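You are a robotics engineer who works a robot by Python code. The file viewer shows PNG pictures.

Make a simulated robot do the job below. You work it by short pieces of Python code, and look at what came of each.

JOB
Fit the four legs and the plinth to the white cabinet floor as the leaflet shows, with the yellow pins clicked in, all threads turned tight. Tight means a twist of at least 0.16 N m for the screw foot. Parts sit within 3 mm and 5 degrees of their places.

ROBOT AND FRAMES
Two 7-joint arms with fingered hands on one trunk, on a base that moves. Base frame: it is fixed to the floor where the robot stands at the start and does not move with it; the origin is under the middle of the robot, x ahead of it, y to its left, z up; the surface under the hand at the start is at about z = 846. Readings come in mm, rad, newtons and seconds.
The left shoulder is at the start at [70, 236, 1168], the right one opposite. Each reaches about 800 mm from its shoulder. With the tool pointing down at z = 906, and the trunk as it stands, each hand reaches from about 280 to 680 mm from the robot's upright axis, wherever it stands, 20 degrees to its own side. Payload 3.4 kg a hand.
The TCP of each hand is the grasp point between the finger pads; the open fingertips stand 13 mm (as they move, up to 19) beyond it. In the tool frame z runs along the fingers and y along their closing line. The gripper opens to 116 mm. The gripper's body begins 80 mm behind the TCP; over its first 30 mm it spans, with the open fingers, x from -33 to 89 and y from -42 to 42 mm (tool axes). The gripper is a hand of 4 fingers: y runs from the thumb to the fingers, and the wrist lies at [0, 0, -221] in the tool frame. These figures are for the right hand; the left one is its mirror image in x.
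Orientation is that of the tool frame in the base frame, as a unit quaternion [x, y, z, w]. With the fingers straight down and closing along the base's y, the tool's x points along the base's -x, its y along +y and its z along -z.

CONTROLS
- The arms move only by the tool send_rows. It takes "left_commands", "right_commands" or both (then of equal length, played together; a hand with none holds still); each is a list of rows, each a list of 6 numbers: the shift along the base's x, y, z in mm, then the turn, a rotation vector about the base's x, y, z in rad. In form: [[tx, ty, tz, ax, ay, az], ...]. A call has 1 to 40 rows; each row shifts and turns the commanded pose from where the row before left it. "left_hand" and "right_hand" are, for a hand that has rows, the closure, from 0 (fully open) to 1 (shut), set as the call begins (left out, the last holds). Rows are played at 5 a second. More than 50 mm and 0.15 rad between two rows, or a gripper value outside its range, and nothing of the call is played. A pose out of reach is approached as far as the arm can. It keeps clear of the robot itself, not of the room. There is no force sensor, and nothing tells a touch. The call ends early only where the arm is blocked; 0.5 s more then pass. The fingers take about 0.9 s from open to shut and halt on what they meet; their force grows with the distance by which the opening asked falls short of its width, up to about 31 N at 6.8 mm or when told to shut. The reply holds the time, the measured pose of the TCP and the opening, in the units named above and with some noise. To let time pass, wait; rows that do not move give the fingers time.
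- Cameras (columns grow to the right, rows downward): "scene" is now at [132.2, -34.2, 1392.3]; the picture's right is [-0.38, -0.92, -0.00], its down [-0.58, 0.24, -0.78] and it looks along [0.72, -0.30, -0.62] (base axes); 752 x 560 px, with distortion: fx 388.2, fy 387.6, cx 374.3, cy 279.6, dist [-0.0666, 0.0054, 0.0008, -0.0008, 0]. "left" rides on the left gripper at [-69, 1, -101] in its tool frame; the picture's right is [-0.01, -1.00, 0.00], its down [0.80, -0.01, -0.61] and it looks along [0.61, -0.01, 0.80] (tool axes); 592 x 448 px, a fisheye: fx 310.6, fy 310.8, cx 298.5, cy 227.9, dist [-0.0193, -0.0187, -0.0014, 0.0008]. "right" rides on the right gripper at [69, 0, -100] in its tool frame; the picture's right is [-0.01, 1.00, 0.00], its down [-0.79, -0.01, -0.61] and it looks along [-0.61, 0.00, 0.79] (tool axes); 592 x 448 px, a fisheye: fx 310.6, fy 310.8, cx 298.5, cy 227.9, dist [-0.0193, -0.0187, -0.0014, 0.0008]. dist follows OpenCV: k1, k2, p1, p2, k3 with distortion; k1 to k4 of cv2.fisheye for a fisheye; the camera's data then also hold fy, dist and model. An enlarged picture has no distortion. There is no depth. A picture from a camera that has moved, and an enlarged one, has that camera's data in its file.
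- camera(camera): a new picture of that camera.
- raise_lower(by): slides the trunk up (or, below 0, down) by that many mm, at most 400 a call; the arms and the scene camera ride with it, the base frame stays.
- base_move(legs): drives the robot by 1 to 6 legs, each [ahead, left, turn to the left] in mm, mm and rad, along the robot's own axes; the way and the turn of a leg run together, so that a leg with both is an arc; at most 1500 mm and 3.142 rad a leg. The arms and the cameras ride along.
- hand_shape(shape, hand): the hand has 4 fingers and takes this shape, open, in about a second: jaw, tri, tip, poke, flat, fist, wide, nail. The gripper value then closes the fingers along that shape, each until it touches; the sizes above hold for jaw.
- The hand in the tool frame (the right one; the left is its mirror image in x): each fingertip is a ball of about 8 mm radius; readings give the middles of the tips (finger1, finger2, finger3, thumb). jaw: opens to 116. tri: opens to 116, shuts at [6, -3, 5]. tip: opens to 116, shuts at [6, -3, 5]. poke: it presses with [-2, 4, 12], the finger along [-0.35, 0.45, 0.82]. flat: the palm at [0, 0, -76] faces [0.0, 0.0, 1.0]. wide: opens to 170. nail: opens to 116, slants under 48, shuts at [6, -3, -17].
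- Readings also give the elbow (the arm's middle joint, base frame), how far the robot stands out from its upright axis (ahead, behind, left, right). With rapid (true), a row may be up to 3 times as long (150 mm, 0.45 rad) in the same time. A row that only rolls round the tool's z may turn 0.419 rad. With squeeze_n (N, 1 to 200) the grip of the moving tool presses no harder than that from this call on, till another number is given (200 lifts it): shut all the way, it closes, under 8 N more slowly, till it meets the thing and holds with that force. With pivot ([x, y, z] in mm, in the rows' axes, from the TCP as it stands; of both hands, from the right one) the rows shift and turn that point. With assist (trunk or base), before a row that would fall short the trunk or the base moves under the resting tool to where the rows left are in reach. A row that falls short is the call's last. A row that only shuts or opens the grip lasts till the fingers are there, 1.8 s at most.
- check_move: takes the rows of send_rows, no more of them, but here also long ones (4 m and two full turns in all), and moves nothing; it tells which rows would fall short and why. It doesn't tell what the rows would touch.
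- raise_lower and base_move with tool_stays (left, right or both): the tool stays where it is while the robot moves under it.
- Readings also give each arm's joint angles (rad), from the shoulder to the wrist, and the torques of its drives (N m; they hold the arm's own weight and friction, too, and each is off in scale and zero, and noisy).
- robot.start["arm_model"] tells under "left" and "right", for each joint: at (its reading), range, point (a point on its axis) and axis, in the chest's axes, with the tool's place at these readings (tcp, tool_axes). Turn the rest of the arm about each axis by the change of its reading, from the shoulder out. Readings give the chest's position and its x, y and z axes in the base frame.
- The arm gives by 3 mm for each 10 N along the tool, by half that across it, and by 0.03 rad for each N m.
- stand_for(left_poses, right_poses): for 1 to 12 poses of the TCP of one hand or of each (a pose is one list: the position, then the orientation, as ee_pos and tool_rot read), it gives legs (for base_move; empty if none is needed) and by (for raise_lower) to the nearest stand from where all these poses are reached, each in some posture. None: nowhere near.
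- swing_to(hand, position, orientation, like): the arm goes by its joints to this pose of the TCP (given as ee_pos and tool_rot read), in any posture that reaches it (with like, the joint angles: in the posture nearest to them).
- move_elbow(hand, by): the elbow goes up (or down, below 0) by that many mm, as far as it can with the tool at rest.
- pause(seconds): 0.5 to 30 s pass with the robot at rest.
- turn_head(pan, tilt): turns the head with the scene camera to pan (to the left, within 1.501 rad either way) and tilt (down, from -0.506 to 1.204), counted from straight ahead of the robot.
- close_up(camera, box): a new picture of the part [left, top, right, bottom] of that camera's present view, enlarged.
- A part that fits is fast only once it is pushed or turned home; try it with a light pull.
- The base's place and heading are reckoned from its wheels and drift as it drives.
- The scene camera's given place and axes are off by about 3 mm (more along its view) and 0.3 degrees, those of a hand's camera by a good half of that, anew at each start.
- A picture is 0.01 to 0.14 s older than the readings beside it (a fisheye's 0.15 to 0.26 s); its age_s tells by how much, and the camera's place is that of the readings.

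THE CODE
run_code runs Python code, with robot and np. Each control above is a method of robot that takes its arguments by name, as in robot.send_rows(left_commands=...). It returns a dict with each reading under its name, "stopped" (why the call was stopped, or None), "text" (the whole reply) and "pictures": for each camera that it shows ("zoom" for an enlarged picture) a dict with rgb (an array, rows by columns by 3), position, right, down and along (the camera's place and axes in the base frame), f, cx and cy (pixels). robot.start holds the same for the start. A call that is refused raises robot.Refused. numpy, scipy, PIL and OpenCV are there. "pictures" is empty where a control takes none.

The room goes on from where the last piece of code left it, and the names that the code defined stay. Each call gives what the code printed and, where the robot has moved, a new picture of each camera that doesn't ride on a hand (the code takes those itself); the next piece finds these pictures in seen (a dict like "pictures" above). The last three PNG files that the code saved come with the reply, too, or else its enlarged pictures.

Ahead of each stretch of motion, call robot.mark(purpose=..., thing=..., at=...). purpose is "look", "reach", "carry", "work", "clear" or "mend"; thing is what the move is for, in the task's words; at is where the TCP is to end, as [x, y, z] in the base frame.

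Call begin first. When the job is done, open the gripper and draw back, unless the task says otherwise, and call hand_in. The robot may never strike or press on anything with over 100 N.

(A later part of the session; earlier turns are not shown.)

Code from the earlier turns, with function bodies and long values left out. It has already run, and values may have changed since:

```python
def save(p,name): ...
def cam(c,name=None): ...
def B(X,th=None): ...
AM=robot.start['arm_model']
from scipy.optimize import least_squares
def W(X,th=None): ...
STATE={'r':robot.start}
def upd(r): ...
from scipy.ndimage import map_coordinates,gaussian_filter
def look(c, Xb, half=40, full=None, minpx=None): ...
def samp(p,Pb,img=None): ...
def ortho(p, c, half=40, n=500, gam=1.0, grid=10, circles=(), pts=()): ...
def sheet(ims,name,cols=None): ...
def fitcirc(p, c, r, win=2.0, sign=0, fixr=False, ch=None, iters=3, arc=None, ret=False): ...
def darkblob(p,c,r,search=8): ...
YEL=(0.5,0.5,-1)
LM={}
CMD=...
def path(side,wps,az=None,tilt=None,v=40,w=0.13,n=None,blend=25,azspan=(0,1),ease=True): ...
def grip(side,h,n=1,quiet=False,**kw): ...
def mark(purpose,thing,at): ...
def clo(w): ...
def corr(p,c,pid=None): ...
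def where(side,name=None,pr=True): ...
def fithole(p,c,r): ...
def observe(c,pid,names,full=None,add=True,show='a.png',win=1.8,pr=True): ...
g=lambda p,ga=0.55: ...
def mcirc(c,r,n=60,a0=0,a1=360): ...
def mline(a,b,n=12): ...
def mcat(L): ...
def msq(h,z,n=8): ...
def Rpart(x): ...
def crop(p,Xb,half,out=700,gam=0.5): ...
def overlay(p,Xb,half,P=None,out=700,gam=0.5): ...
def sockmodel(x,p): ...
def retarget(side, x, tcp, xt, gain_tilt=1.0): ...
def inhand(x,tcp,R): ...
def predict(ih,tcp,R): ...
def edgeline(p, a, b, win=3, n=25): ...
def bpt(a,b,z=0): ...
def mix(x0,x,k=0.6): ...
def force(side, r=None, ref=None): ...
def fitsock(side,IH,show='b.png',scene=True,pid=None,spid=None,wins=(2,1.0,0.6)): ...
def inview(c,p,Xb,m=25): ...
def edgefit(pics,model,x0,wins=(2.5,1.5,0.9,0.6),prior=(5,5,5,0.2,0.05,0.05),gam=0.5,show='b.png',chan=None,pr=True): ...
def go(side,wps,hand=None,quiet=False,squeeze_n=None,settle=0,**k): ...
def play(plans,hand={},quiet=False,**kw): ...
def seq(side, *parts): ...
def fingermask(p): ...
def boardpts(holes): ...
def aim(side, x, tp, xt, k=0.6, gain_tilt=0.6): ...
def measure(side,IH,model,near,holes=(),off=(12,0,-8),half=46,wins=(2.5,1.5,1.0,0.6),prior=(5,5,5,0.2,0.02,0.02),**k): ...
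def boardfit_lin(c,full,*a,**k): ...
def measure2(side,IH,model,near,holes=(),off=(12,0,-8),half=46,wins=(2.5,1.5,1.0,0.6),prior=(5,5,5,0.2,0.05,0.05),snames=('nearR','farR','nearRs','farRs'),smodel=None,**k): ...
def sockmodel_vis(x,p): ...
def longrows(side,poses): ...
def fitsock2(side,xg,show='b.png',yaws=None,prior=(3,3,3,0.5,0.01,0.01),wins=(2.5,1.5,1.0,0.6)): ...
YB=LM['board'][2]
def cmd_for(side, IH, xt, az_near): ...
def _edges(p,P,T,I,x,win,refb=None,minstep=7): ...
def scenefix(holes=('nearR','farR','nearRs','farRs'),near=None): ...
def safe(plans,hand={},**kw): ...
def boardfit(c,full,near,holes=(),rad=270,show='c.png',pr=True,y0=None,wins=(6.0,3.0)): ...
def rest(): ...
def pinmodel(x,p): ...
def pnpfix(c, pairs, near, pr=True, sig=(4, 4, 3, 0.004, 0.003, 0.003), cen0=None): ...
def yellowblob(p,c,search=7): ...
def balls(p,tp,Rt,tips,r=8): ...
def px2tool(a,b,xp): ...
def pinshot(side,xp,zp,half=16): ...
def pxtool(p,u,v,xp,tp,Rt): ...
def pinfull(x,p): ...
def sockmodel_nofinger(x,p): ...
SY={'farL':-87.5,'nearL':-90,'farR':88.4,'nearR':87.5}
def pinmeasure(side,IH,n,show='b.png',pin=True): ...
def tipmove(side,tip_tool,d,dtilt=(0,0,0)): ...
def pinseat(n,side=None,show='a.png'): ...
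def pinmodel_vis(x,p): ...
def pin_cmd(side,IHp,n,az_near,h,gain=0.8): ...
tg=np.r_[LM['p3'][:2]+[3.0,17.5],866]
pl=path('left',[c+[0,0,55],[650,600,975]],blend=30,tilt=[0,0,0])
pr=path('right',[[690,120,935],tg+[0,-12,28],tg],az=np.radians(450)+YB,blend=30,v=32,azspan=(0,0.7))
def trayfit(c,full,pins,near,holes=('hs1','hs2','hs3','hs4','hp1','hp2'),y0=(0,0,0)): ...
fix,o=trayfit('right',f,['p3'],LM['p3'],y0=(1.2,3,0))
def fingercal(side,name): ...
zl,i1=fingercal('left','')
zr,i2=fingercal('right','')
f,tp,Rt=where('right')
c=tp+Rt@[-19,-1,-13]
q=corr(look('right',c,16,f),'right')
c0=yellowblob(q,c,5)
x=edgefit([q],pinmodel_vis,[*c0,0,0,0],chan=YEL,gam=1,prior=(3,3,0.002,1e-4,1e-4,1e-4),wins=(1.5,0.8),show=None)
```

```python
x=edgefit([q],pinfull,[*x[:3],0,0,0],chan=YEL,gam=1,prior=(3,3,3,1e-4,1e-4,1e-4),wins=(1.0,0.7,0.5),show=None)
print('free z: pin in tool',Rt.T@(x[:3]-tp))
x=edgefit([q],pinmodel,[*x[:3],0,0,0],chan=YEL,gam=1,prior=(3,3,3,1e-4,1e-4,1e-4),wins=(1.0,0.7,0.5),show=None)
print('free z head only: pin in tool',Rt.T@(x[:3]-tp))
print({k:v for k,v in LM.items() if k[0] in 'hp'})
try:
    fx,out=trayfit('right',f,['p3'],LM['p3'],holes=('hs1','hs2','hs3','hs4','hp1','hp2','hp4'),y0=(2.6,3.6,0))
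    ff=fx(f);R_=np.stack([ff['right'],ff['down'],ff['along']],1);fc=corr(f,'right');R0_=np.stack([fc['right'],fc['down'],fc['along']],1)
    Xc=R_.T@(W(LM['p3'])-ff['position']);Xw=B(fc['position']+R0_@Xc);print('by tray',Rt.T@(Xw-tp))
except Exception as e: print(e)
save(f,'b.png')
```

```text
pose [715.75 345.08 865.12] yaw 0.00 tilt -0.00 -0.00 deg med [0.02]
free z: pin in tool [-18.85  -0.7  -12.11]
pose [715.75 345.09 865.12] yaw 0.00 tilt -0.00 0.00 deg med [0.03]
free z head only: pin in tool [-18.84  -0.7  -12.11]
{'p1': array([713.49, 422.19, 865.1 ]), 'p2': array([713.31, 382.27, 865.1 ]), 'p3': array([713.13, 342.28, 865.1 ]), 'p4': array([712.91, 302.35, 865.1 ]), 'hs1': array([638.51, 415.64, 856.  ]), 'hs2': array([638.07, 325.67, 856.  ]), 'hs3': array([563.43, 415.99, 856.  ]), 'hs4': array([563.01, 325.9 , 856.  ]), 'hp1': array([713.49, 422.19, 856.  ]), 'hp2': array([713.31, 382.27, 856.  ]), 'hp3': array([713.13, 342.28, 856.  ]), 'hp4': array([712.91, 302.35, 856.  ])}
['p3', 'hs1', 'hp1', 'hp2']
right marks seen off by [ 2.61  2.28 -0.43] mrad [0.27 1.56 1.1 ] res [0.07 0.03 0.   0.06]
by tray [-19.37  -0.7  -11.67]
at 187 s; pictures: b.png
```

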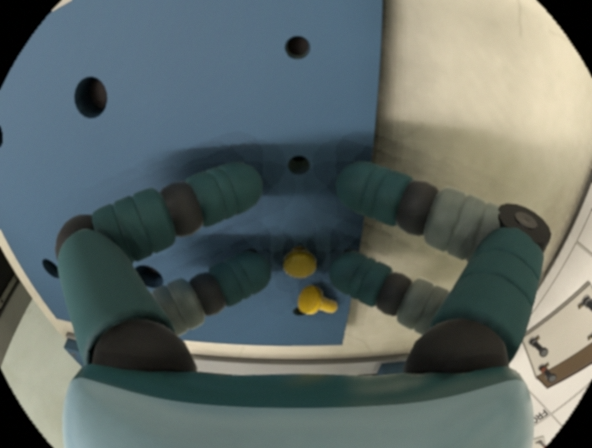

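```python
r=go('right',[[714.8,363.5,851.8]],v=5,quiet=True)
r=grip('right',1.0,1,squeeze_n=10);print(r['right_fingertips'])
mark('carry','yellow pin',[561,-101,876])
r=go('right',[[714.8,363.5,864]],v=3,settle=1);rest();print(STATE['r']['right_fingertips'])
f,tp,Rt=where('right')
c=tp+Rt@[-19,-0.7,-12.4];q=corr(look('right',c+[0,0,-9],17,f),'right')
x=edgefit([q],pinfull,[*c,0,0,0],chan=YEL,gam=1,prior=(2,2,1,1e-3,0.1,0.1),wins=(1.5,1.0,0.7,0.5),show=None)
IHp=inhand(x,tp,Rt);print('in hand',IHp[0],'tip',IHp[0]+IHp[1]@[0,0,-19.1])
sheet([overlay(q,c+[0,0,-9],17,pinfull(x,q)[0]@Rpart(x).T+x[:3],out=700,gam=0.7)],'a.png')
```

```text
right t 188.7 cmd [714.8 363.5 851.8] az449.7 err [-0.94  0.65  0.  ] rot(mrad) [-8.04  1.85 -0.84] w 0.2 
   q [ 1.36 -0.33 -1.59  0.71 -1.75  1.45 -1.98] tq [11.94 -0.58  3.21  0.3  -0.27 -0.09  0.03] elbow [ 565.73   98.42 1118.  ]
[[18.4, 6.4, -18.6], [-19.1, 9.4, -18.0], [-19.1, -9.4, -18.0], [19.5, -5.5, -18.6]]
right t 191.1 cmd [714.8 363.5 864. ] az449.7 err [-0.08  1.16 -1.5 ] rot(mrad) [-5.35  2.73 -2.62] w 0.1 
   q [ 1.38 -0.32 -1.58  0.73 -1.74  1.47 -1.97] tq [12.53 -1.5   3.73  0.33 -0.08 -0.07 -0.02] elbow [ 567.66   96.12 1123.6 ]
[[19.2, 6.1, -18.9], [-19.8, 8.3, -19.0], [-19.2, -7.8, -17.0], [19.0, -6.7, -19.0]]
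right camTCP [714.68 363.56 862.02] err [-0.12  0.06 -1.98] rot [-5.85  0.28 -0.12]
pose [714.49 343.9  874.68] yaw -0.00 tilt 1.52 0.40 deg med [0.1]
in hand [-19.73  -0.11 -12.54] tip [-19.11  -0.24   6.55]
at 192 s; pictures: scene, a.png
```

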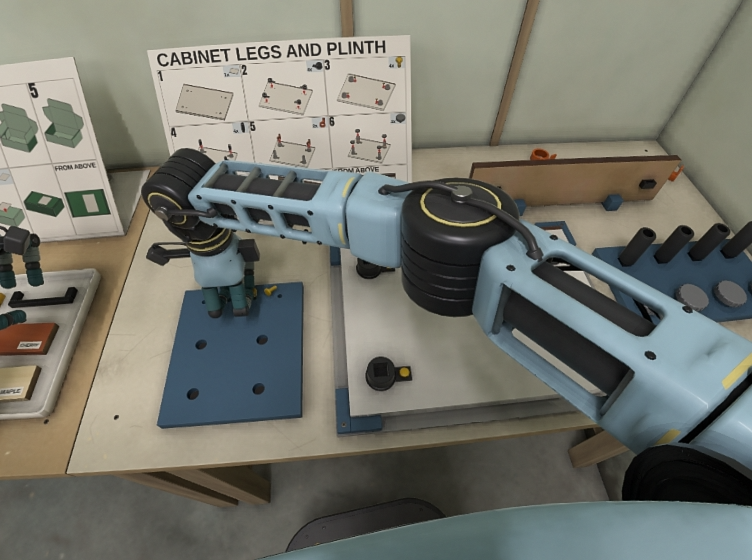

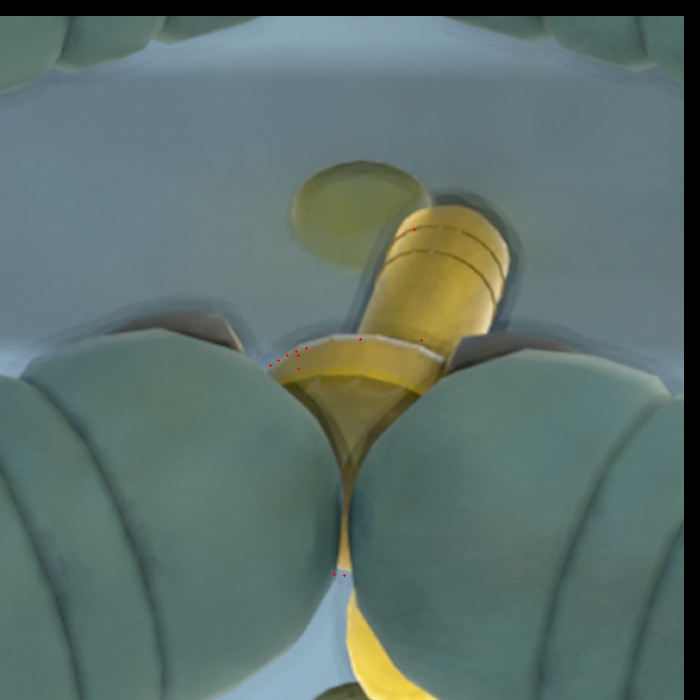

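```python
best=[]
for t0 in (-0.25,-0.35,-0.45):
  for dy in (-0.5,0.5):
    cc=tp+Rt@[-19,dy,-12.4]
    x=edgefit([q],pinfull,[*cc,0,0,t0],chan=YEL,gam=1,prior=(2,2,2,1e-3,0.2,0.2),wins=(1.5,1.0,0.7,0.5),show=None)
    best.append(x)
x=np.median(best,0)
IHp=inhand(x,tp,Rt);print('in hand',IHp[0],'tip',IHp[0]+IHp[1]@[0,0,-19.1],'tip world',x[:3]+Rpart(x)@[0,0,-19.1])
f2,tp2,Rt2=where('right');q2=corr(look('right',c+[0,0,-9],17,f2),'right')
sheet([overlay(q,c+[0,0,-9],17,pinfull(x,q)[0]@Rpart(x).T+x[:3],out=700,gam=0.7),overlay(q2,c+[0,0,-9],17,None,out=700,gam=0.7)],'a.png')
Sf=cam('scene');zs=look('scene',x[:3],40,Sf);save(zs,'b.png')
```

```text
pose [714.57 344.09 875.03] yaw 0.00 tilt 0.93 -14.96 deg med [0.04]
pose [714.66 344.13 875.01] yaw -0.00 tilt 2.15 -14.96 deg med [0.04]
pose [714.6  344.04 874.92] yaw -0.00 tilt 2.18 -15.20 deg med [0.05]
pose [714.58 344.07 874.99] yaw 0.00 tilt 0.84 -14.97 deg med [0.04]
pose [714.55 344.   874.89] yaw -0.00 tilt 2.36 -15.46 deg med [0.06]
pose [716.95 344.44 874.81] yaw 0.00 tilt -3.80 -30.21 deg med [0.16]
in hand [-19.55  -0.   -12.82] tip [-18.91   4.97   5.61] tip world [719.56 344.59 856.52]
right camTCP [714.68 363.59 862.04] err [-0.12  0.09 -1.96] rot [-5.83  0.38 -0.15]
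at 192 s; pictures: a.png, b.png
```

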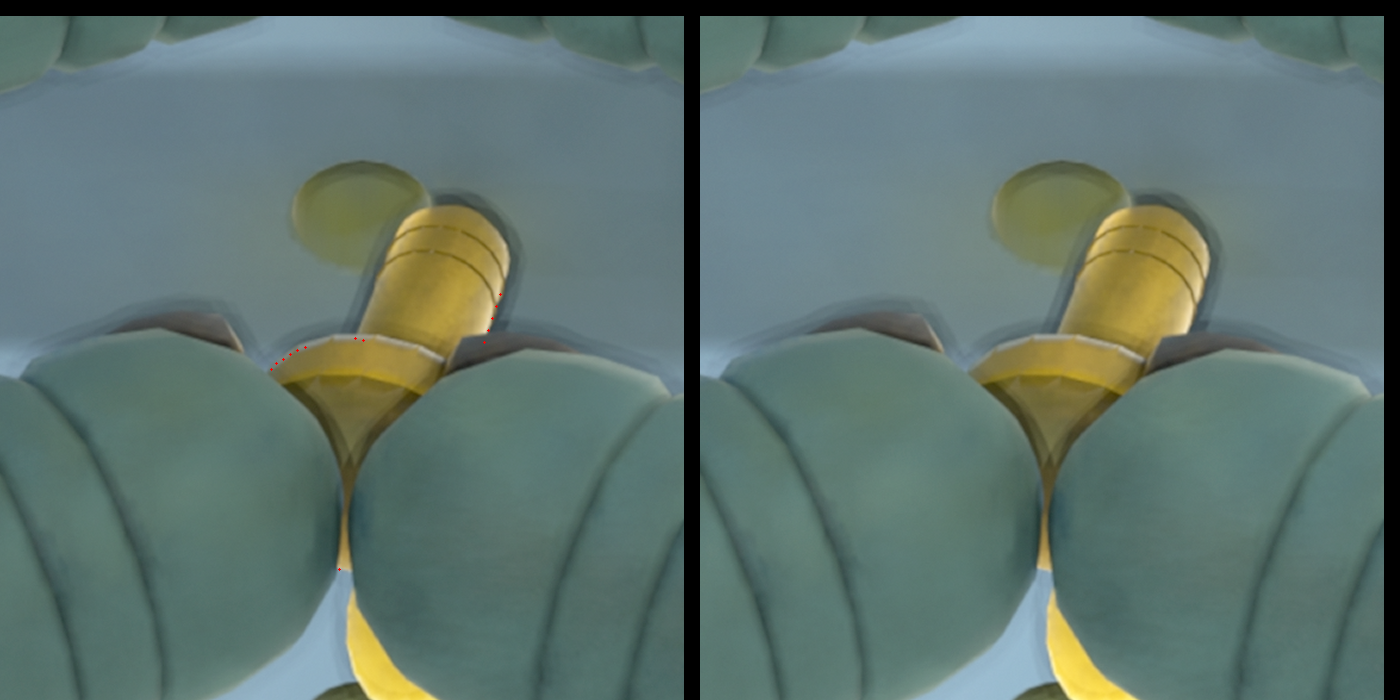

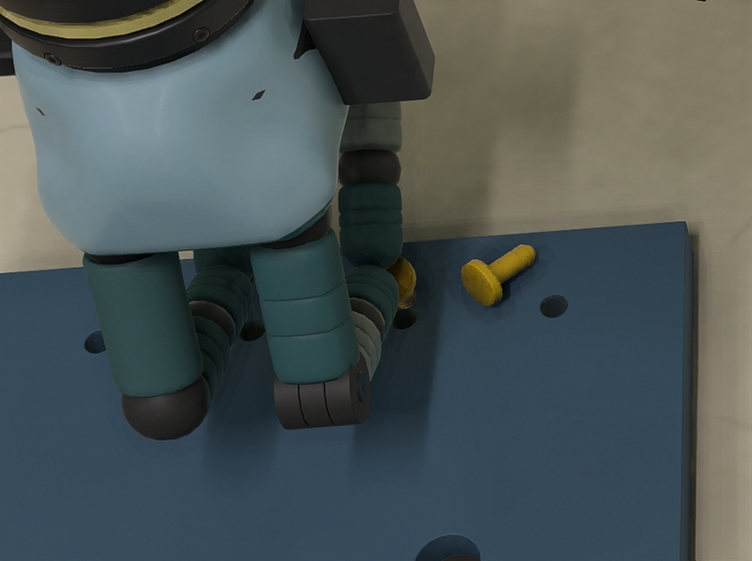

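```python
fxs,o1=trayfit('scene',Sf,[],LM['p3'],holes=('hs1','hs2','hs3','hs4','hp1','hp3','hp4'))
fxr,o2=trayfit('right',f2,[],LM['p3'],holes=('hs1','hs2','hs3','hp1','hp2'),y0=(1.5,2.3,0))
c=np.array([713,342,872.])
qs=fxs(look('scene',c,18,Sf,minpx=30));qr=fxr(look('right',c+[0,0,-6],17,f2))
x0=np.r_[x[:3]-fxr.y[:3],x[3:]]
xx=edgefit([qs,qr],pinfull,x0,chan=YEL,gam=1,prior=(3,3,3,1e-3,0.2,0.2),wins=(1.5,1.0,0.7,0.5),show=None)
print('tip',xx[:3]+Rpart(xx)@[0,0,-19.1])
def pinwire(x):
    return np.r_[mcirc((0,0,-0.5),6.45,30)[0],mcirc((0,0,-3.8),6.45,30)[0],mcirc((0,0,-17.6),3,16)[0],mcirc((0,0,-19.1),2.3,12)[0]]@Rpart(x).T+x[:3]
sheet([overlay(qs,c+[0,0,-4],17,pinwire(xx),out=700,gam=0.7),overlay(qr,c+[0,0,-6],17,pinwire(xx),out=700,gam=0.7)],'a.png')
```

```text
['hs1', 'hs2', 'hs3', 'hs4', 'hp4']
scene marks seen off by [ 0.02 -0.18 -0.17] mrad [-0.15 -0.03  0.05] res [0.01 0.01 0.01 0.01 0.01]
['hs1', 'hp1']
right marks seen off by [ 1.45  1.76 -1.55] mrad [ 0.72 -0.11 -0.09] res [0.01 0.01]
pose [713.09 341.5  875.61] yaw -0.00 tilt 0.93 -15.51 deg med [0.03, 0.05]
tip [718.19 341.8  857.21]
at 192 s; pictures: a.png
```

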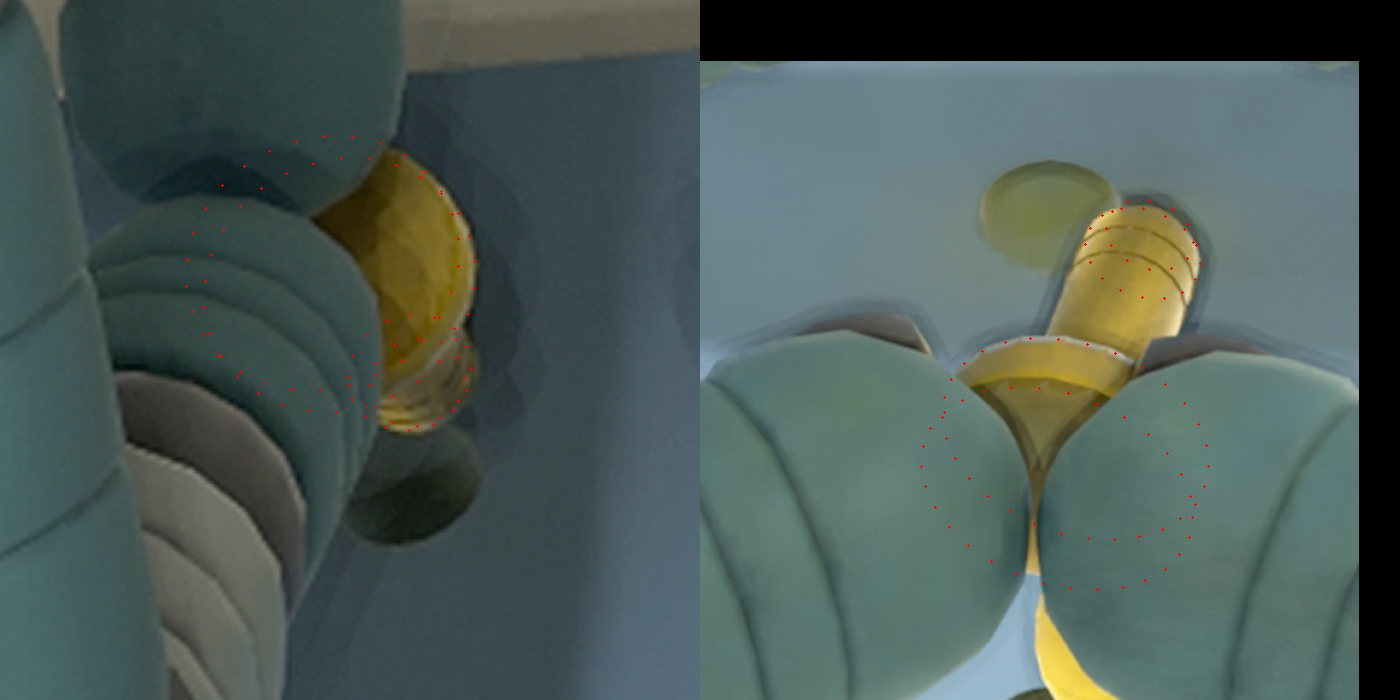

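```python
def pincheck(side,IH,show='a.png'):
    f,tp,Rt=where(side,pr=False);x0=predict(IH,tp,Rt);q=corr(look(side,x0[:3]+[0,0,-9],17,f),side)
    x=edgefit([q],pinfull,x0,chan=YEL,gam=1,prior=(2,2,0.3,1e-3,0.1,0.1),wins=(1.5,1.0,0.7,0.5),show=None)
    ih=inhand(x,tp,Rt);print('in hand',ih[0],'tip',ih[0]+ih[1]@[0,0,-19.1])
    sheet([overlay(q,x0[:3]+[0,0,-9],17,pinwire(x),out=700,gam=0.7)],show);return ih
IHp=(np.array([-19.9,0,-12.3]),IHp[1])
r=go('right',[[714.8,363.5,884]],v=6,quiet=True);rest();print(STATE['r']['right_fingertips'])
IHp=pincheck('right',IHp)
p,tl=pin_cmd('right',IHp,'nearR',CMD['right']['az'],4,gain=1.0);print(p,tl)
pl=path('right',[[712,350,908],[655,230,910],[625,-20,908],p+[0,0,30],p],tilt=tl,v=32,azspan=(0.1,0.8),blend=45)
print(len(pl[0]),robot.check_move(right_commands=pl[0])['text'][:300])
```

```text
[[19.2, 6.1, -18.9], [-19.8, 8.3, -19.0], [-19.2, -7.8, -17.0], [19.0, -6.7, -19.0]]
pose [713.85 346.04 897.05] yaw -0.05 tilt 0.17 -15.34 deg med [0.04]
in hand [-19.73   0.02 -12.31] tip [-19.53   5.1    6.11]
[ 557.87 -100.52  878.93] [-0.01  0.27  0.  ]
20 every row is in reach
right fingertips at the last pose, as now bent (base frame): [[410.0, -401.0, 895.0], [389.0, -433.0, 895.0], [377.0, -423.0, 897.0], [401.0, -394.0, 898.0]]
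at 194 s; pictures: scene, a.png
```

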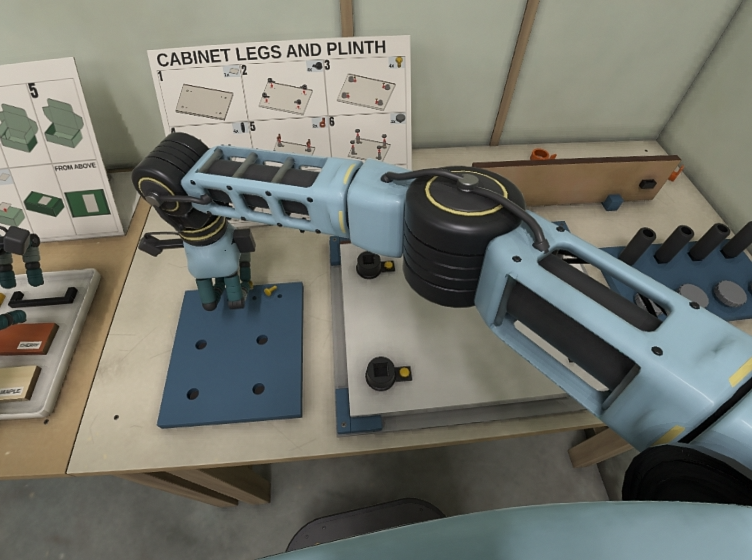

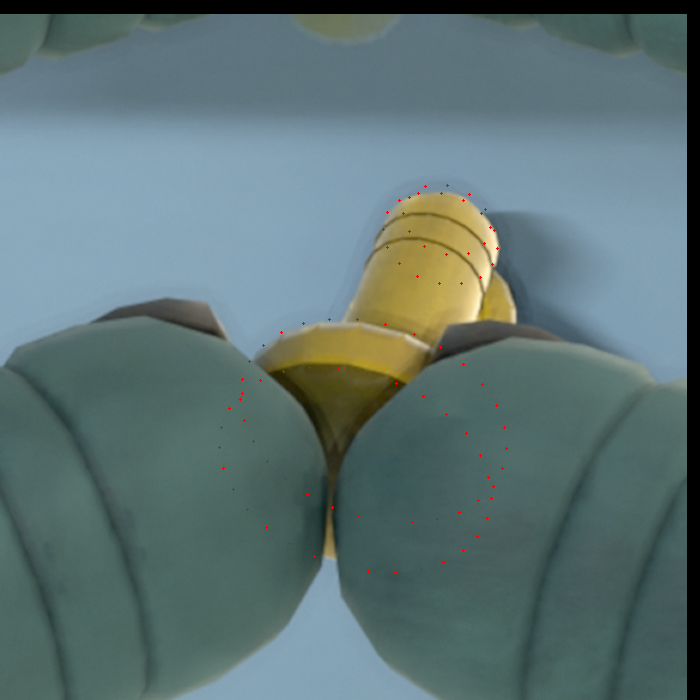

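```python
mark('carry','yellow pin',p)
r=safe({'right':pl});rest();print(STATE['r']['right_fingertips'])
dh,db,IHp=pinmeasure('right',IHp,'nearR')
```

```text
right t 199.0 cmd [ 557.87 -100.52  878.93] az449.7 err [-0.01 -0.54 -1.43] rot(mrad) [-0.15 -2.41  1.05] w 0.1 
   q [ 1.22  1.53 -1.5   2.28 -1.57  1.55 -2.28] tq [4.72 2.57 4.95 0.24 0.07 0.13 0.04] elbow [ 402.04 -308.22 1156.6 ]
[[19.2, 6.1, -18.9], [-19.8, 8.3, -19.0], [-19.2, -7.8, -17.0], [19.0, -6.7, -19.0]]
right camTCP [ 558.64 -100.68  878.06] err [ 0.77 -0.16 -0.87] rot [-2.55 -1.96  1.64]
socket seen off [ 1.01  2.14 -0.26] yaw 87.9
pose [ 562.27 -120.44  890.2 ] yaw 0.06 tilt -0.03 -0.87 deg med [0.03]
in hand [-19.9    0.43 -12.42] tip in tool [-19.67   5.69   5.94] 
 tip - tab hole [-0.61 -2.43  3.76]  tip - board hole [ 0.43 -2.45  7.56]
at 199 s; pictures: scene, b.png
```

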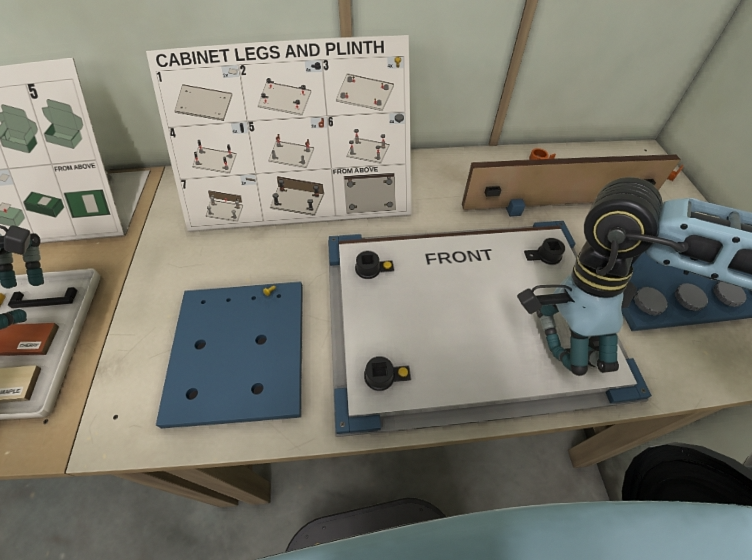

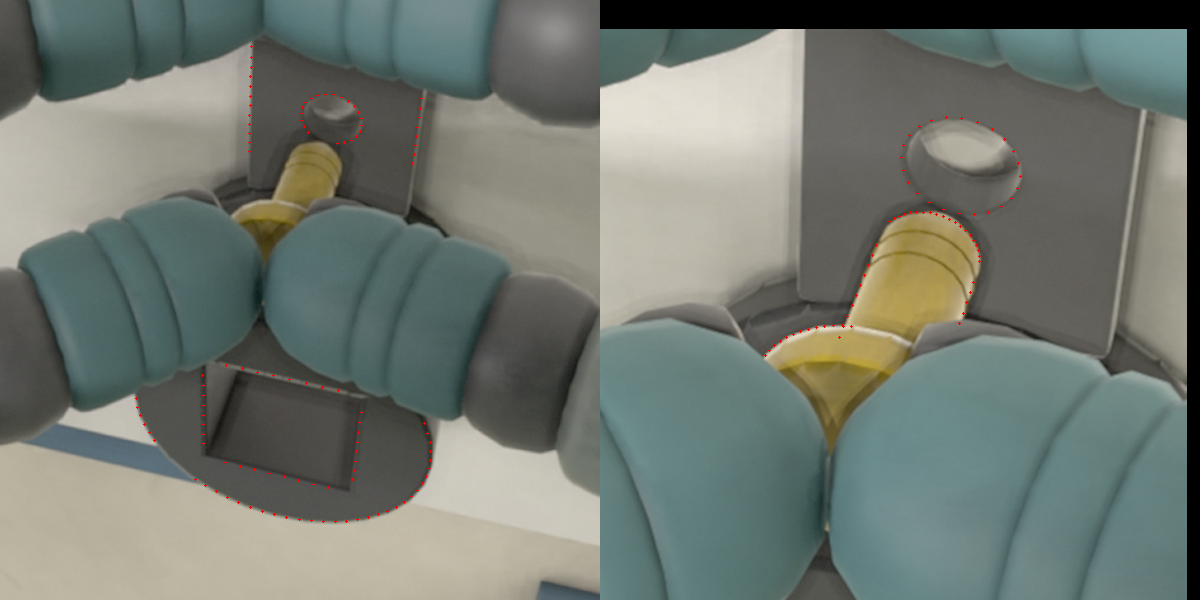

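```python
p=CMD['right']['p']+[0.25,2.4,-2.6]
r=go('right',[p],v=5,quiet=True);rest()
dh,db,IHp=pinmeasure('right',IHp,'nearR');ref=STATE['r']
```

```text
right camTCP [558.47 -96.45 874.99] err [ 0.35  1.67 -1.34] rot [-0.93 -0.2   2.4 ]
socket seen off [ 0.83  3.48 -0.71] yaw 87.9
pose [ 562.11 -116.18  887.08] yaw 0.10 tilt -0.05 -0.78 deg med [0.04]
in hand [-19.86   0.41 -12.42] tip in tool [-19.66   5.68   5.94] 
 tip - tab hole [-0.64  0.48  1.08]  tip - board hole [0.42 0.47 4.89]
at 201 s; pictures: scene, b.png
```

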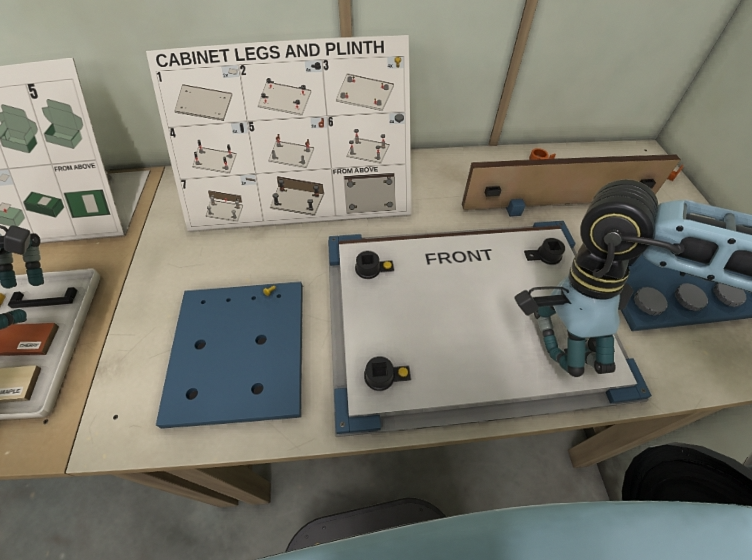

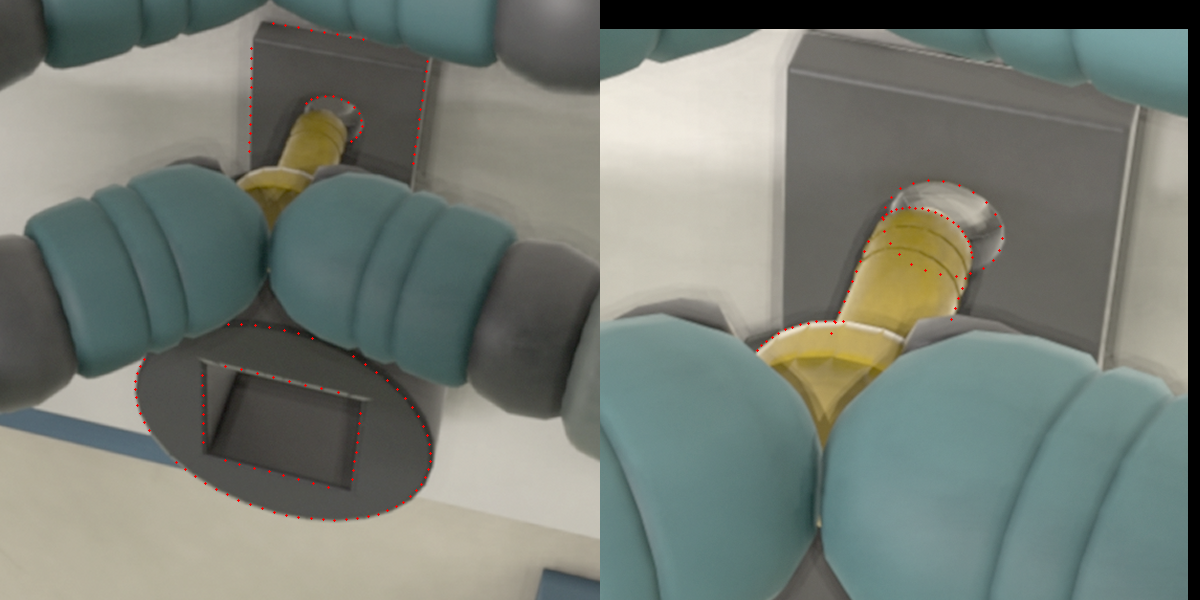

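```python
p=CMD['right']['p']+[0.15,-0.2,-4.0]
mark('work','yellow pin',p+[0,0,-14])
r=go('right',[p],v=2,quiet=True);rest();print('F',force('right',None,ref),STATE['r']['right_fingertips'])
dh,db,IHp=pinmeasure('right',IHp,'nearR')
```

```text
F [-0.52  0.51  0.08] [[19.2, 6.1, -18.9], [-19.8, 8.3, -19.0], [-19.8, -7.3, -17.7], [19.0, -6.7, -19.0]]
right camTCP [558.8  -96.12 872.02] err [ 0.53  2.21 -0.31] rot [-0.81 -2.14  1.44]
socket seen off [ 1.09  3.04 -0.41] yaw 89.2
pose [ 562.4  -116.7   884.14] yaw 0.05 tilt -3.51 0.40 deg med [0.04]
in hand [-20.71   0.4  -12.43] tip in tool [-21.67   5.25   6.02] 
 tip - tab hole [-0.29 -0.77 -2.13]  tip - board hole [ 0.05 -0.77  1.69]
at 202 s; pictures: scene, b.png
```

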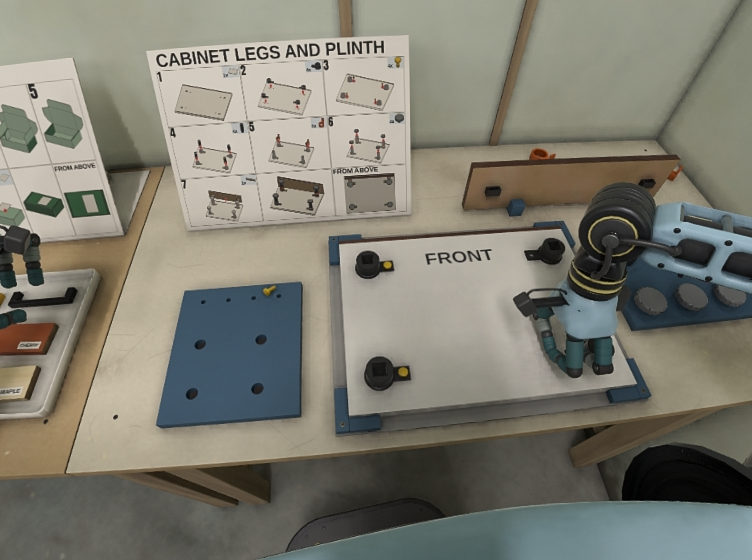

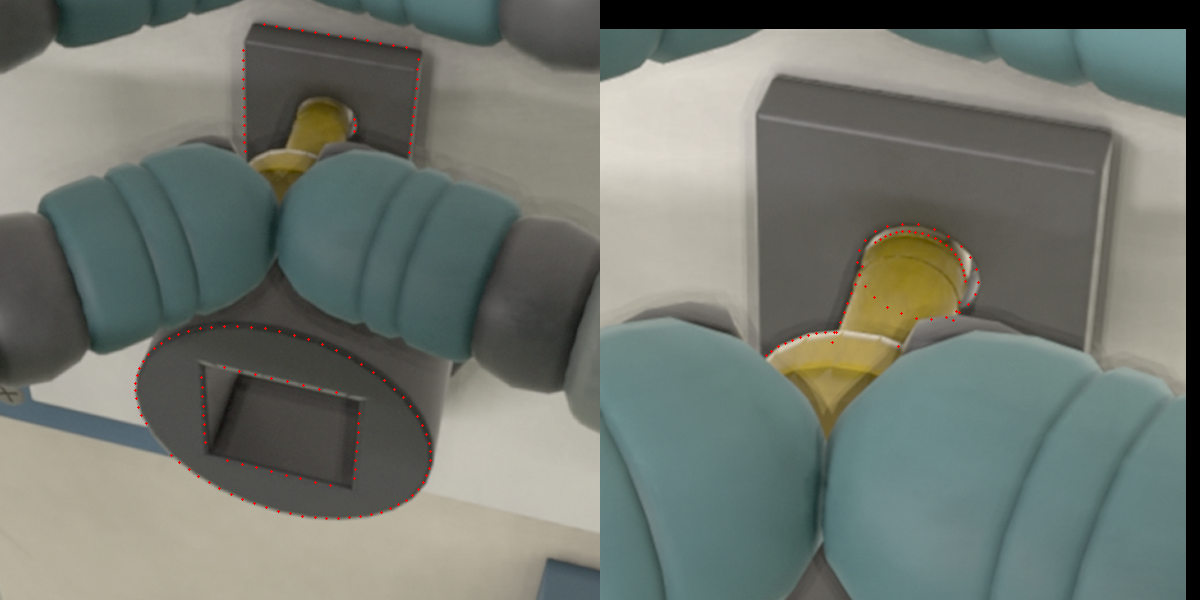

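```python
p=CMD['right']['p']+[0,-0.3,-8.0]
r=go('right',[p],v=3,quiet=True);rest();print('F',force('right',None,ref),STATE['r']['right_fingertips'])
dh,db,IHp2=pinmeasure('right',IHp,'nearR')
```

```text
F [-0.61  1.81  3.79] [[19.2, 6.1, -18.9], [-18.6, 7.2, -19.1], [-19.8, -7.3, -17.7], [19.0, -6.7, -19.0]]
right camTCP [558.74 -96.07 865.52] err [0.47 2.56 1.19] rot [-5.46 -3.08  0.77]
socket seen off [ 1.03  3.5  -0.43] yaw 89.0
pose [ 562.18 -116.83  877.75] yaw 0.00 tilt -3.97 -0.38 deg med [0.02]
in hand [-20.94   0.28 -12.4 ] tip in tool [-21.97   5.36   5.99] 
 tip - tab hole [-0.3  -1.53 -8.5 ]  tip - board hole [ 0.15 -1.51 -4.67]
at 204 s; pictures: scene, b.png
```

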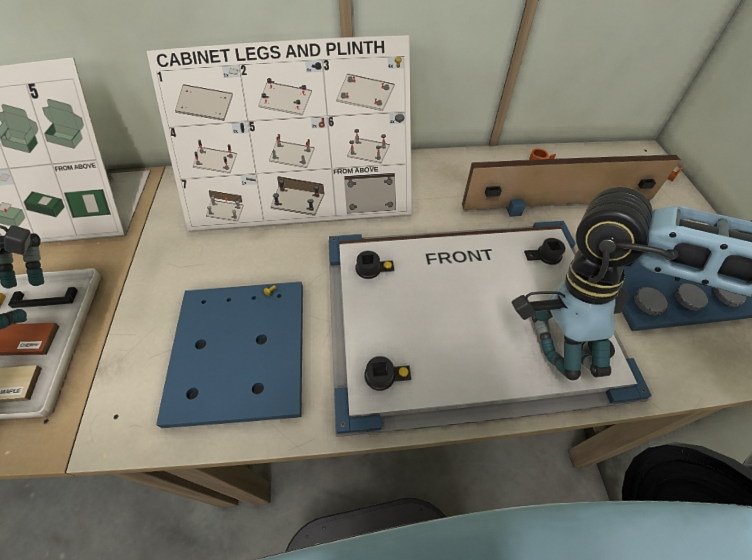

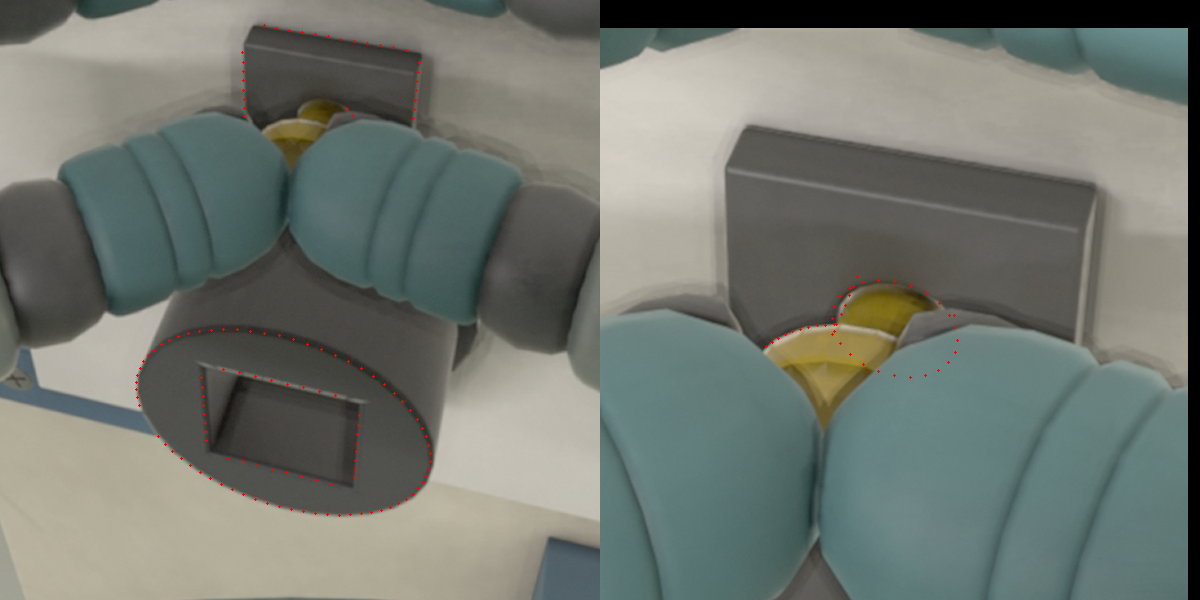

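```python
p=CMD['right']['p']+[0,0,-10.0]
r=go('right',[p],v=3,quiet=True);rest();F=force('right',None,ref);print('F',F,STATE['r']['right_fingertips'])
if F[2]<17:
    p=CMD['right']['p']+[0,0,-min(5,(21-F[2])*0.4)]
    r=go('right',[p],v=3,quiet=True);rest();F=force('right',None,ref);print('F',F,STATE['r']['right_fingertips'])
print(CMD['right']['p'])
dh,db,IHp2=pinmeasure('right',IHp2,'nearR')
```

```text
F [ 0.02  1.22 11.87] [[19.2, 6.1, -18.9], [-18.7, 6.8, -19.9], [-19.3, -8.0, -18.8], [19.0, -6.7, -19.0]]
F [-0.99 -1.58 18.97] [[19.2, 6.1, -18.9], [-18.3, 6.6, -20.4], [-19.1, -8.9, -18.9], [19.0, -6.7, -19.0]]
[558.27 -98.62 850.68]
right camTCP [558.51 -96.51 857.07] err [0.24 2.11 6.4 ] rot [-13.47  -6.3   -0.02]
socket seen off [0.44 3.   0.61] yaw 89.0
pose [ 562.39 -118.28  869.5 ] yaw -0.05 tilt -4.42 -0.18 deg med [0.12]
in hand [-22.04   0.75 -12.52] tip in tool [-23.06   5.71   5.9 ] 
 tip - tab hole [  0.43  -2.63 -17.8 ]  tip - board hole [  0.89  -2.6  -13.96]
at 207 s; pictures: scene, b.png
```

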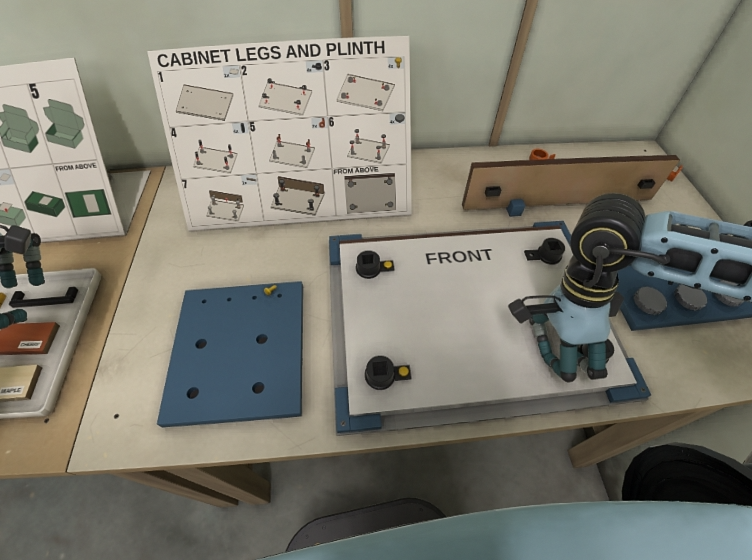

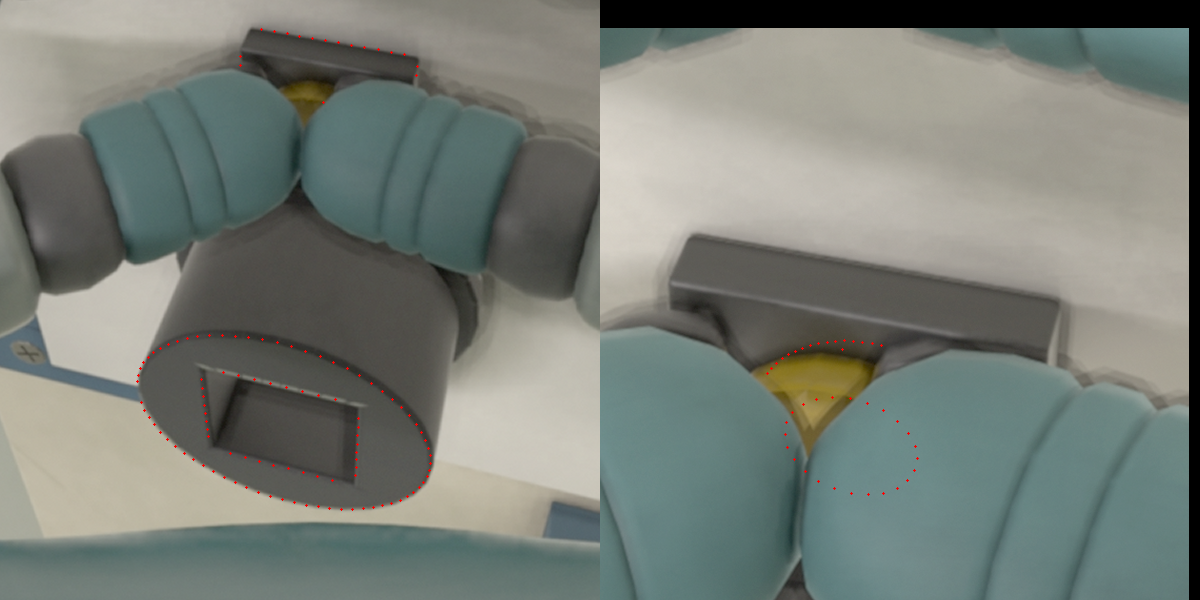

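```python
p=CMD['right']['p'].copy();p[2]=862.5
r=go('right',[p],v=4,quiet=True);rest();F=force('right',None,ref);print('F',F,STATE['r']['right_fingertips'])
p=p+[0,0,7]
r=go('right',[p],v=3,quiet=True);rest();F=force('right',None,ref);print('F',F,STATE['r']['right_fingertips'])
def pinseat_hand(side,n,show='b.png'):
    f,tp,Rt=where(side);sg=np.sign(LM[n][1]);q=corr(look(side,LM[n]+[0,-12*sg,14],42,f),side);best=None
    for du,dv in [(0,0),(0,-3),(0,3),(3,0),(-3,0)]:
        xs=edgefit([q],sockmodel_nofinger,[LM[n][0]+du,LM[n][1]+dv,887.8,np.radians(SY[n]),0,0],prior=(5,5,2,0.1,0.002,0.002),gam=0.7,wins=(3,1.8,1,0.6),show=None,pr=False)
        g=gaussian_filter(255*(q['rgb'].mean(2)/255)**0.7,1.2);sc=samp(q,sockmodel_nofinger(xs,q)[0]@Rpart(xs).T+xs[:3],np.clip(np.hypot(*np.gradient(g)),0,5)).mean()
        if best is None or sc>best[0]: best=(sc,xs)
    xs=best[1];hole=xs[:3]+Rpart(xs)@[32,0,-20.0];print('yaw',np.degrees(xs[3]))
    q2=corr(look(side,hole,17,f),side)
    x=edgefit([q2],pinmodel_vis,[*(hole+[0,0,4]),0,0,0],chan=YEL,gam=1,prior=(0.3,0.05,5,1e-4,1e-4,1e-4),wins=(2,1,0.6),show=None)
    print('pin top over tab',x[2]-hole[2]);sheet([overlay(q2,hole,17,pinmodel(x,q2)[0]+x[:3],out=700,gam=0.7)],show)
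pinseat_hand('right','nearR')
```

```text
F [ 0.36  3.34 -4.3 ] [[19.2, 6.1, -18.9], [-19.2, 7.5, -18.0], [-19.3, -6.7, -17.0], [19.0, -5.2, -19.7]]
F [-0.35  0.86 -9.6 ] [[19.0, 5.9, -17.8], [-18.7, 9.4, -13.8], [-19.3, -2.4, -20.5], [19.4, -4.3, -18.1]]
right camTCP [556.8  -98.16 867.05] err [-1.47  0.46 -2.45] rot [3.92 2.5  1.02]
yaw 89.27500557196291
pose [ 561.45 -118.45  873.55] yaw 0.00 tilt 0.00 -0.00 deg med [0.09]
pin top over tab 4.0986315627476415
at 211 s; pictures: scene, b.png
```

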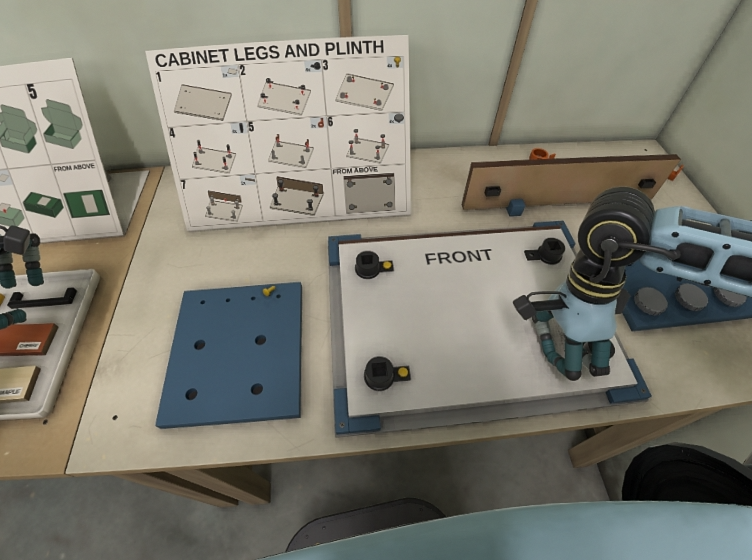

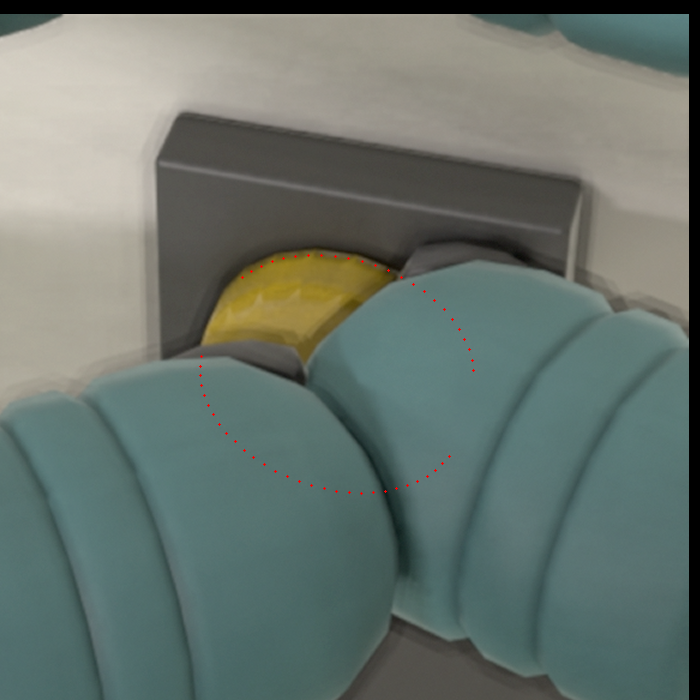

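```python
mark('clear','yellow pin',[600,-110,1030])
r=grip('right',clo(16),1,quiet=True)
r=go('right',[CMD['right']['p']+[0,0,45],[605,-110,1030]],tilt=[0,0,0],v=40,azspan=(0.25,1))
print(AM['left']['range']);print(r['text'])
x=pinseat('nearR',show='a.png')
```

```text
right t 213.9 cmd [ 605. -110. 1030.] az449.7 err [-0.68 -1.04 -1.  ] rot(mrad) [-4.44  4.51 -2.62] w 15.7 
   q [ 1.45  1.59 -1.14  2.31 -1.36  1.8  -2.29] tq [ 4.99  1.65  4.98 -1.41 -0.07 -0.1  -0.01] elbow [ 389.59 -314.24 1175.6 ]
[[-1.15192, 2.96706], [-0.40143, 2.56563], [-2.56563, 2.56563], [0.03491, 2.51327], [-2.86234, 2.86234], [-2.00713, 2.00713], [-3.00197, 3.00197]]
clock: 213.9
left_ee_pos: [880.3, 101.6, 979.0]
left_tool_rot: [0.893, 0.45, -0.002, 0.0]
left_grip_width: 39.5
left_shape: nail
left_fingertips: [[-19.7, 26.1, -15.4], [18.5, 25.7, -16.6], [19.7, -26.6, -16.6], [-19.2, -25.9, -15.7]]
left_joint angles: [1.485, 1.297, -1.382, 1.805, -1.567, 1.681, -2.749]
left_joint torques: [8.14, 0.45, 5.94, 0.33, 0.0, 0.06, 0.11]
left_elbow: [699.1, 346.3, 1163.9]
right_ee_pos: [422.0, -446.6, 1029.0]
right_tool_rot: [0.893, 0.449, -0.003, -0.001]
right_grip_width: 15.7
right_shape: nail
right_fingertips: [[18.4, 16.6, -17.2], [-19.6, 15.8, -17.1], [-18.8, -15.6, -17.0], [19.3, -15.8, -16.7]]
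right_joint angles: [1.452, 1.59, -1.143, 2.306, -1.361, 1.801, -2.288]
right_joint torques: [4.99, 1.65, 4.98, -1.41, -0.07, -0.1, -0.01]
right_elbow: [128.7, -483.7, 1175.6]
right joints allow a turn about the tool's z of: [5.236, -0.698]
trunk travel left (down, up): [-675.0, 265.0]
robot x, y, heading: [303.8, 5.0, -0.521]
stands out: [529.0, 263.0, 556.0, 575.0]
chest position: [305.7, 5.2, 1169.7]
chest axes: [[0.8651, -0.5016, -0.002], [0.5016, 0.8651, 0.0], [0.0017, -0.0009, 1.0]]
head pan, tilt: [-0.201, 0.948]
scene board seen off by [ 0.11 -0.29 -0.34] mrad [ 1.53 -0.39  1.54] n(u,v) 260 243 of 503 med mm 0.01 
pose [ 561.12 -120.14  871.9 ] yaw -0.00 tilt -0.00 0.00 deg med [0.16]
at 214 s; pictures: scene, a.png
```

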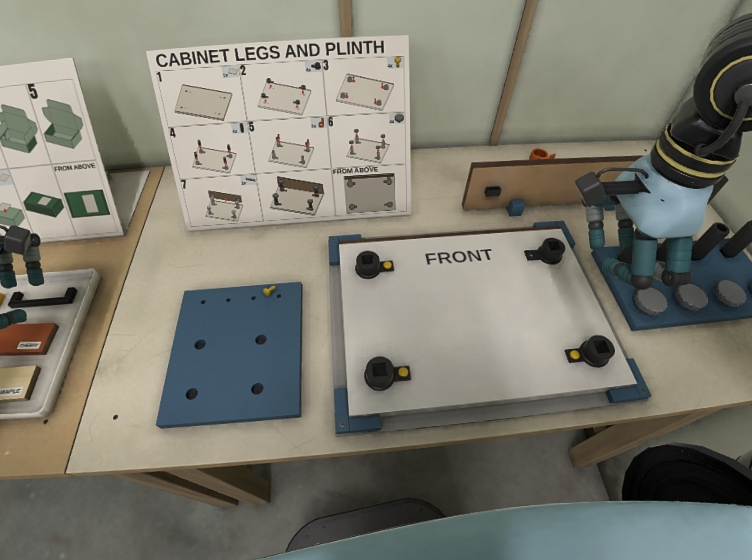

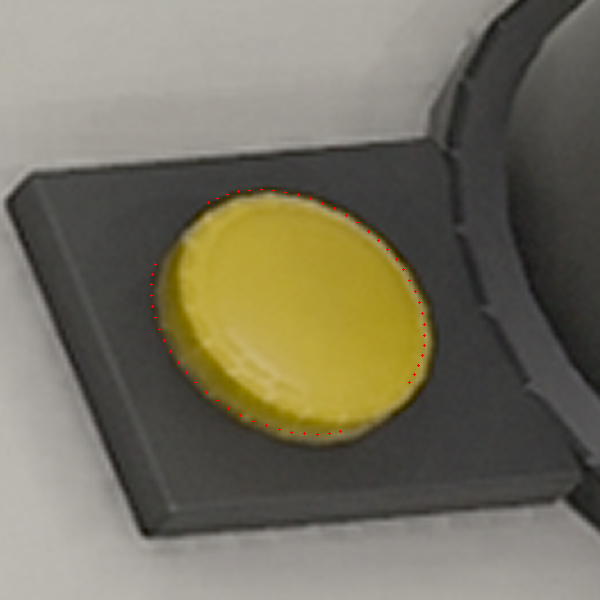

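```python
Sf=cam('scene')
fxs,o1=trayfit('scene',Sf,[],LM['p4'],holes=('hs1','hs2','hs3','hs4','hp1','hp2','hp3','hp4'))
c=np.array([721,315,860.])
qs=fxs(look('scene',c,20,Sf,minpx=30));QS4=qs
def lying(u,v,az,el=np.radians(13.5),z=863.1):
    a=np.array([-np.cos(az)*np.cos(el),-np.sin(az)*np.cos(el),np.sin(el)]);ax=np.cross([0,0,1.],a);ax*=np.arccos(a[2])/np.linalg.norm(ax);return np.array([u,v,z,0,ax[0],ax[1]])
def pindesc(x):
    a=Rpart(x)[:,2];print('head top',x[:3],'az %.1f el %.1f'%(np.degrees(np.arctan2(-a[1],-a[0])),np.degrees(np.arcsin(a[2]))),'tip',x[:3]-19.1*a)
x0=lying(716,320,np.radians(-45))
x=edgefit([qs],pinfull,x0,chan=YEL,gam=1,prior=(4,4,0.05,1e-4,0.2,0.2),wins=(3,2,1.2,0.7,0.5),show=None);pindesc(x)
sheet([overlay(qs,c,20,pinwire(x),out=700,gam=0.7),ortho(qs,[722,315,856],30,n=700,gam=0.7)],'a.png');X4=x
```

```text
['hs1', 'hs2', 'hs3', 'hs4', 'hp1', 'hp2', 'hp3', 'hp4']
scene marks seen off by [ 0.06 -0.06 -0.08] mrad [ 0.33  0.06 -0.03] res [0.02 0.02 0.02 0.01 0.02 0.01 0.02 0.02]
pose [716.31 321.94 863.1 ] yaw -0.00 tilt -53.12 -54.99 deg med [0.09]
head top [716.31 321.94 863.1 ] az -44.0 el 13.5 tip [729.67 309.04 858.63]
at 214 s; pictures: a.png
```

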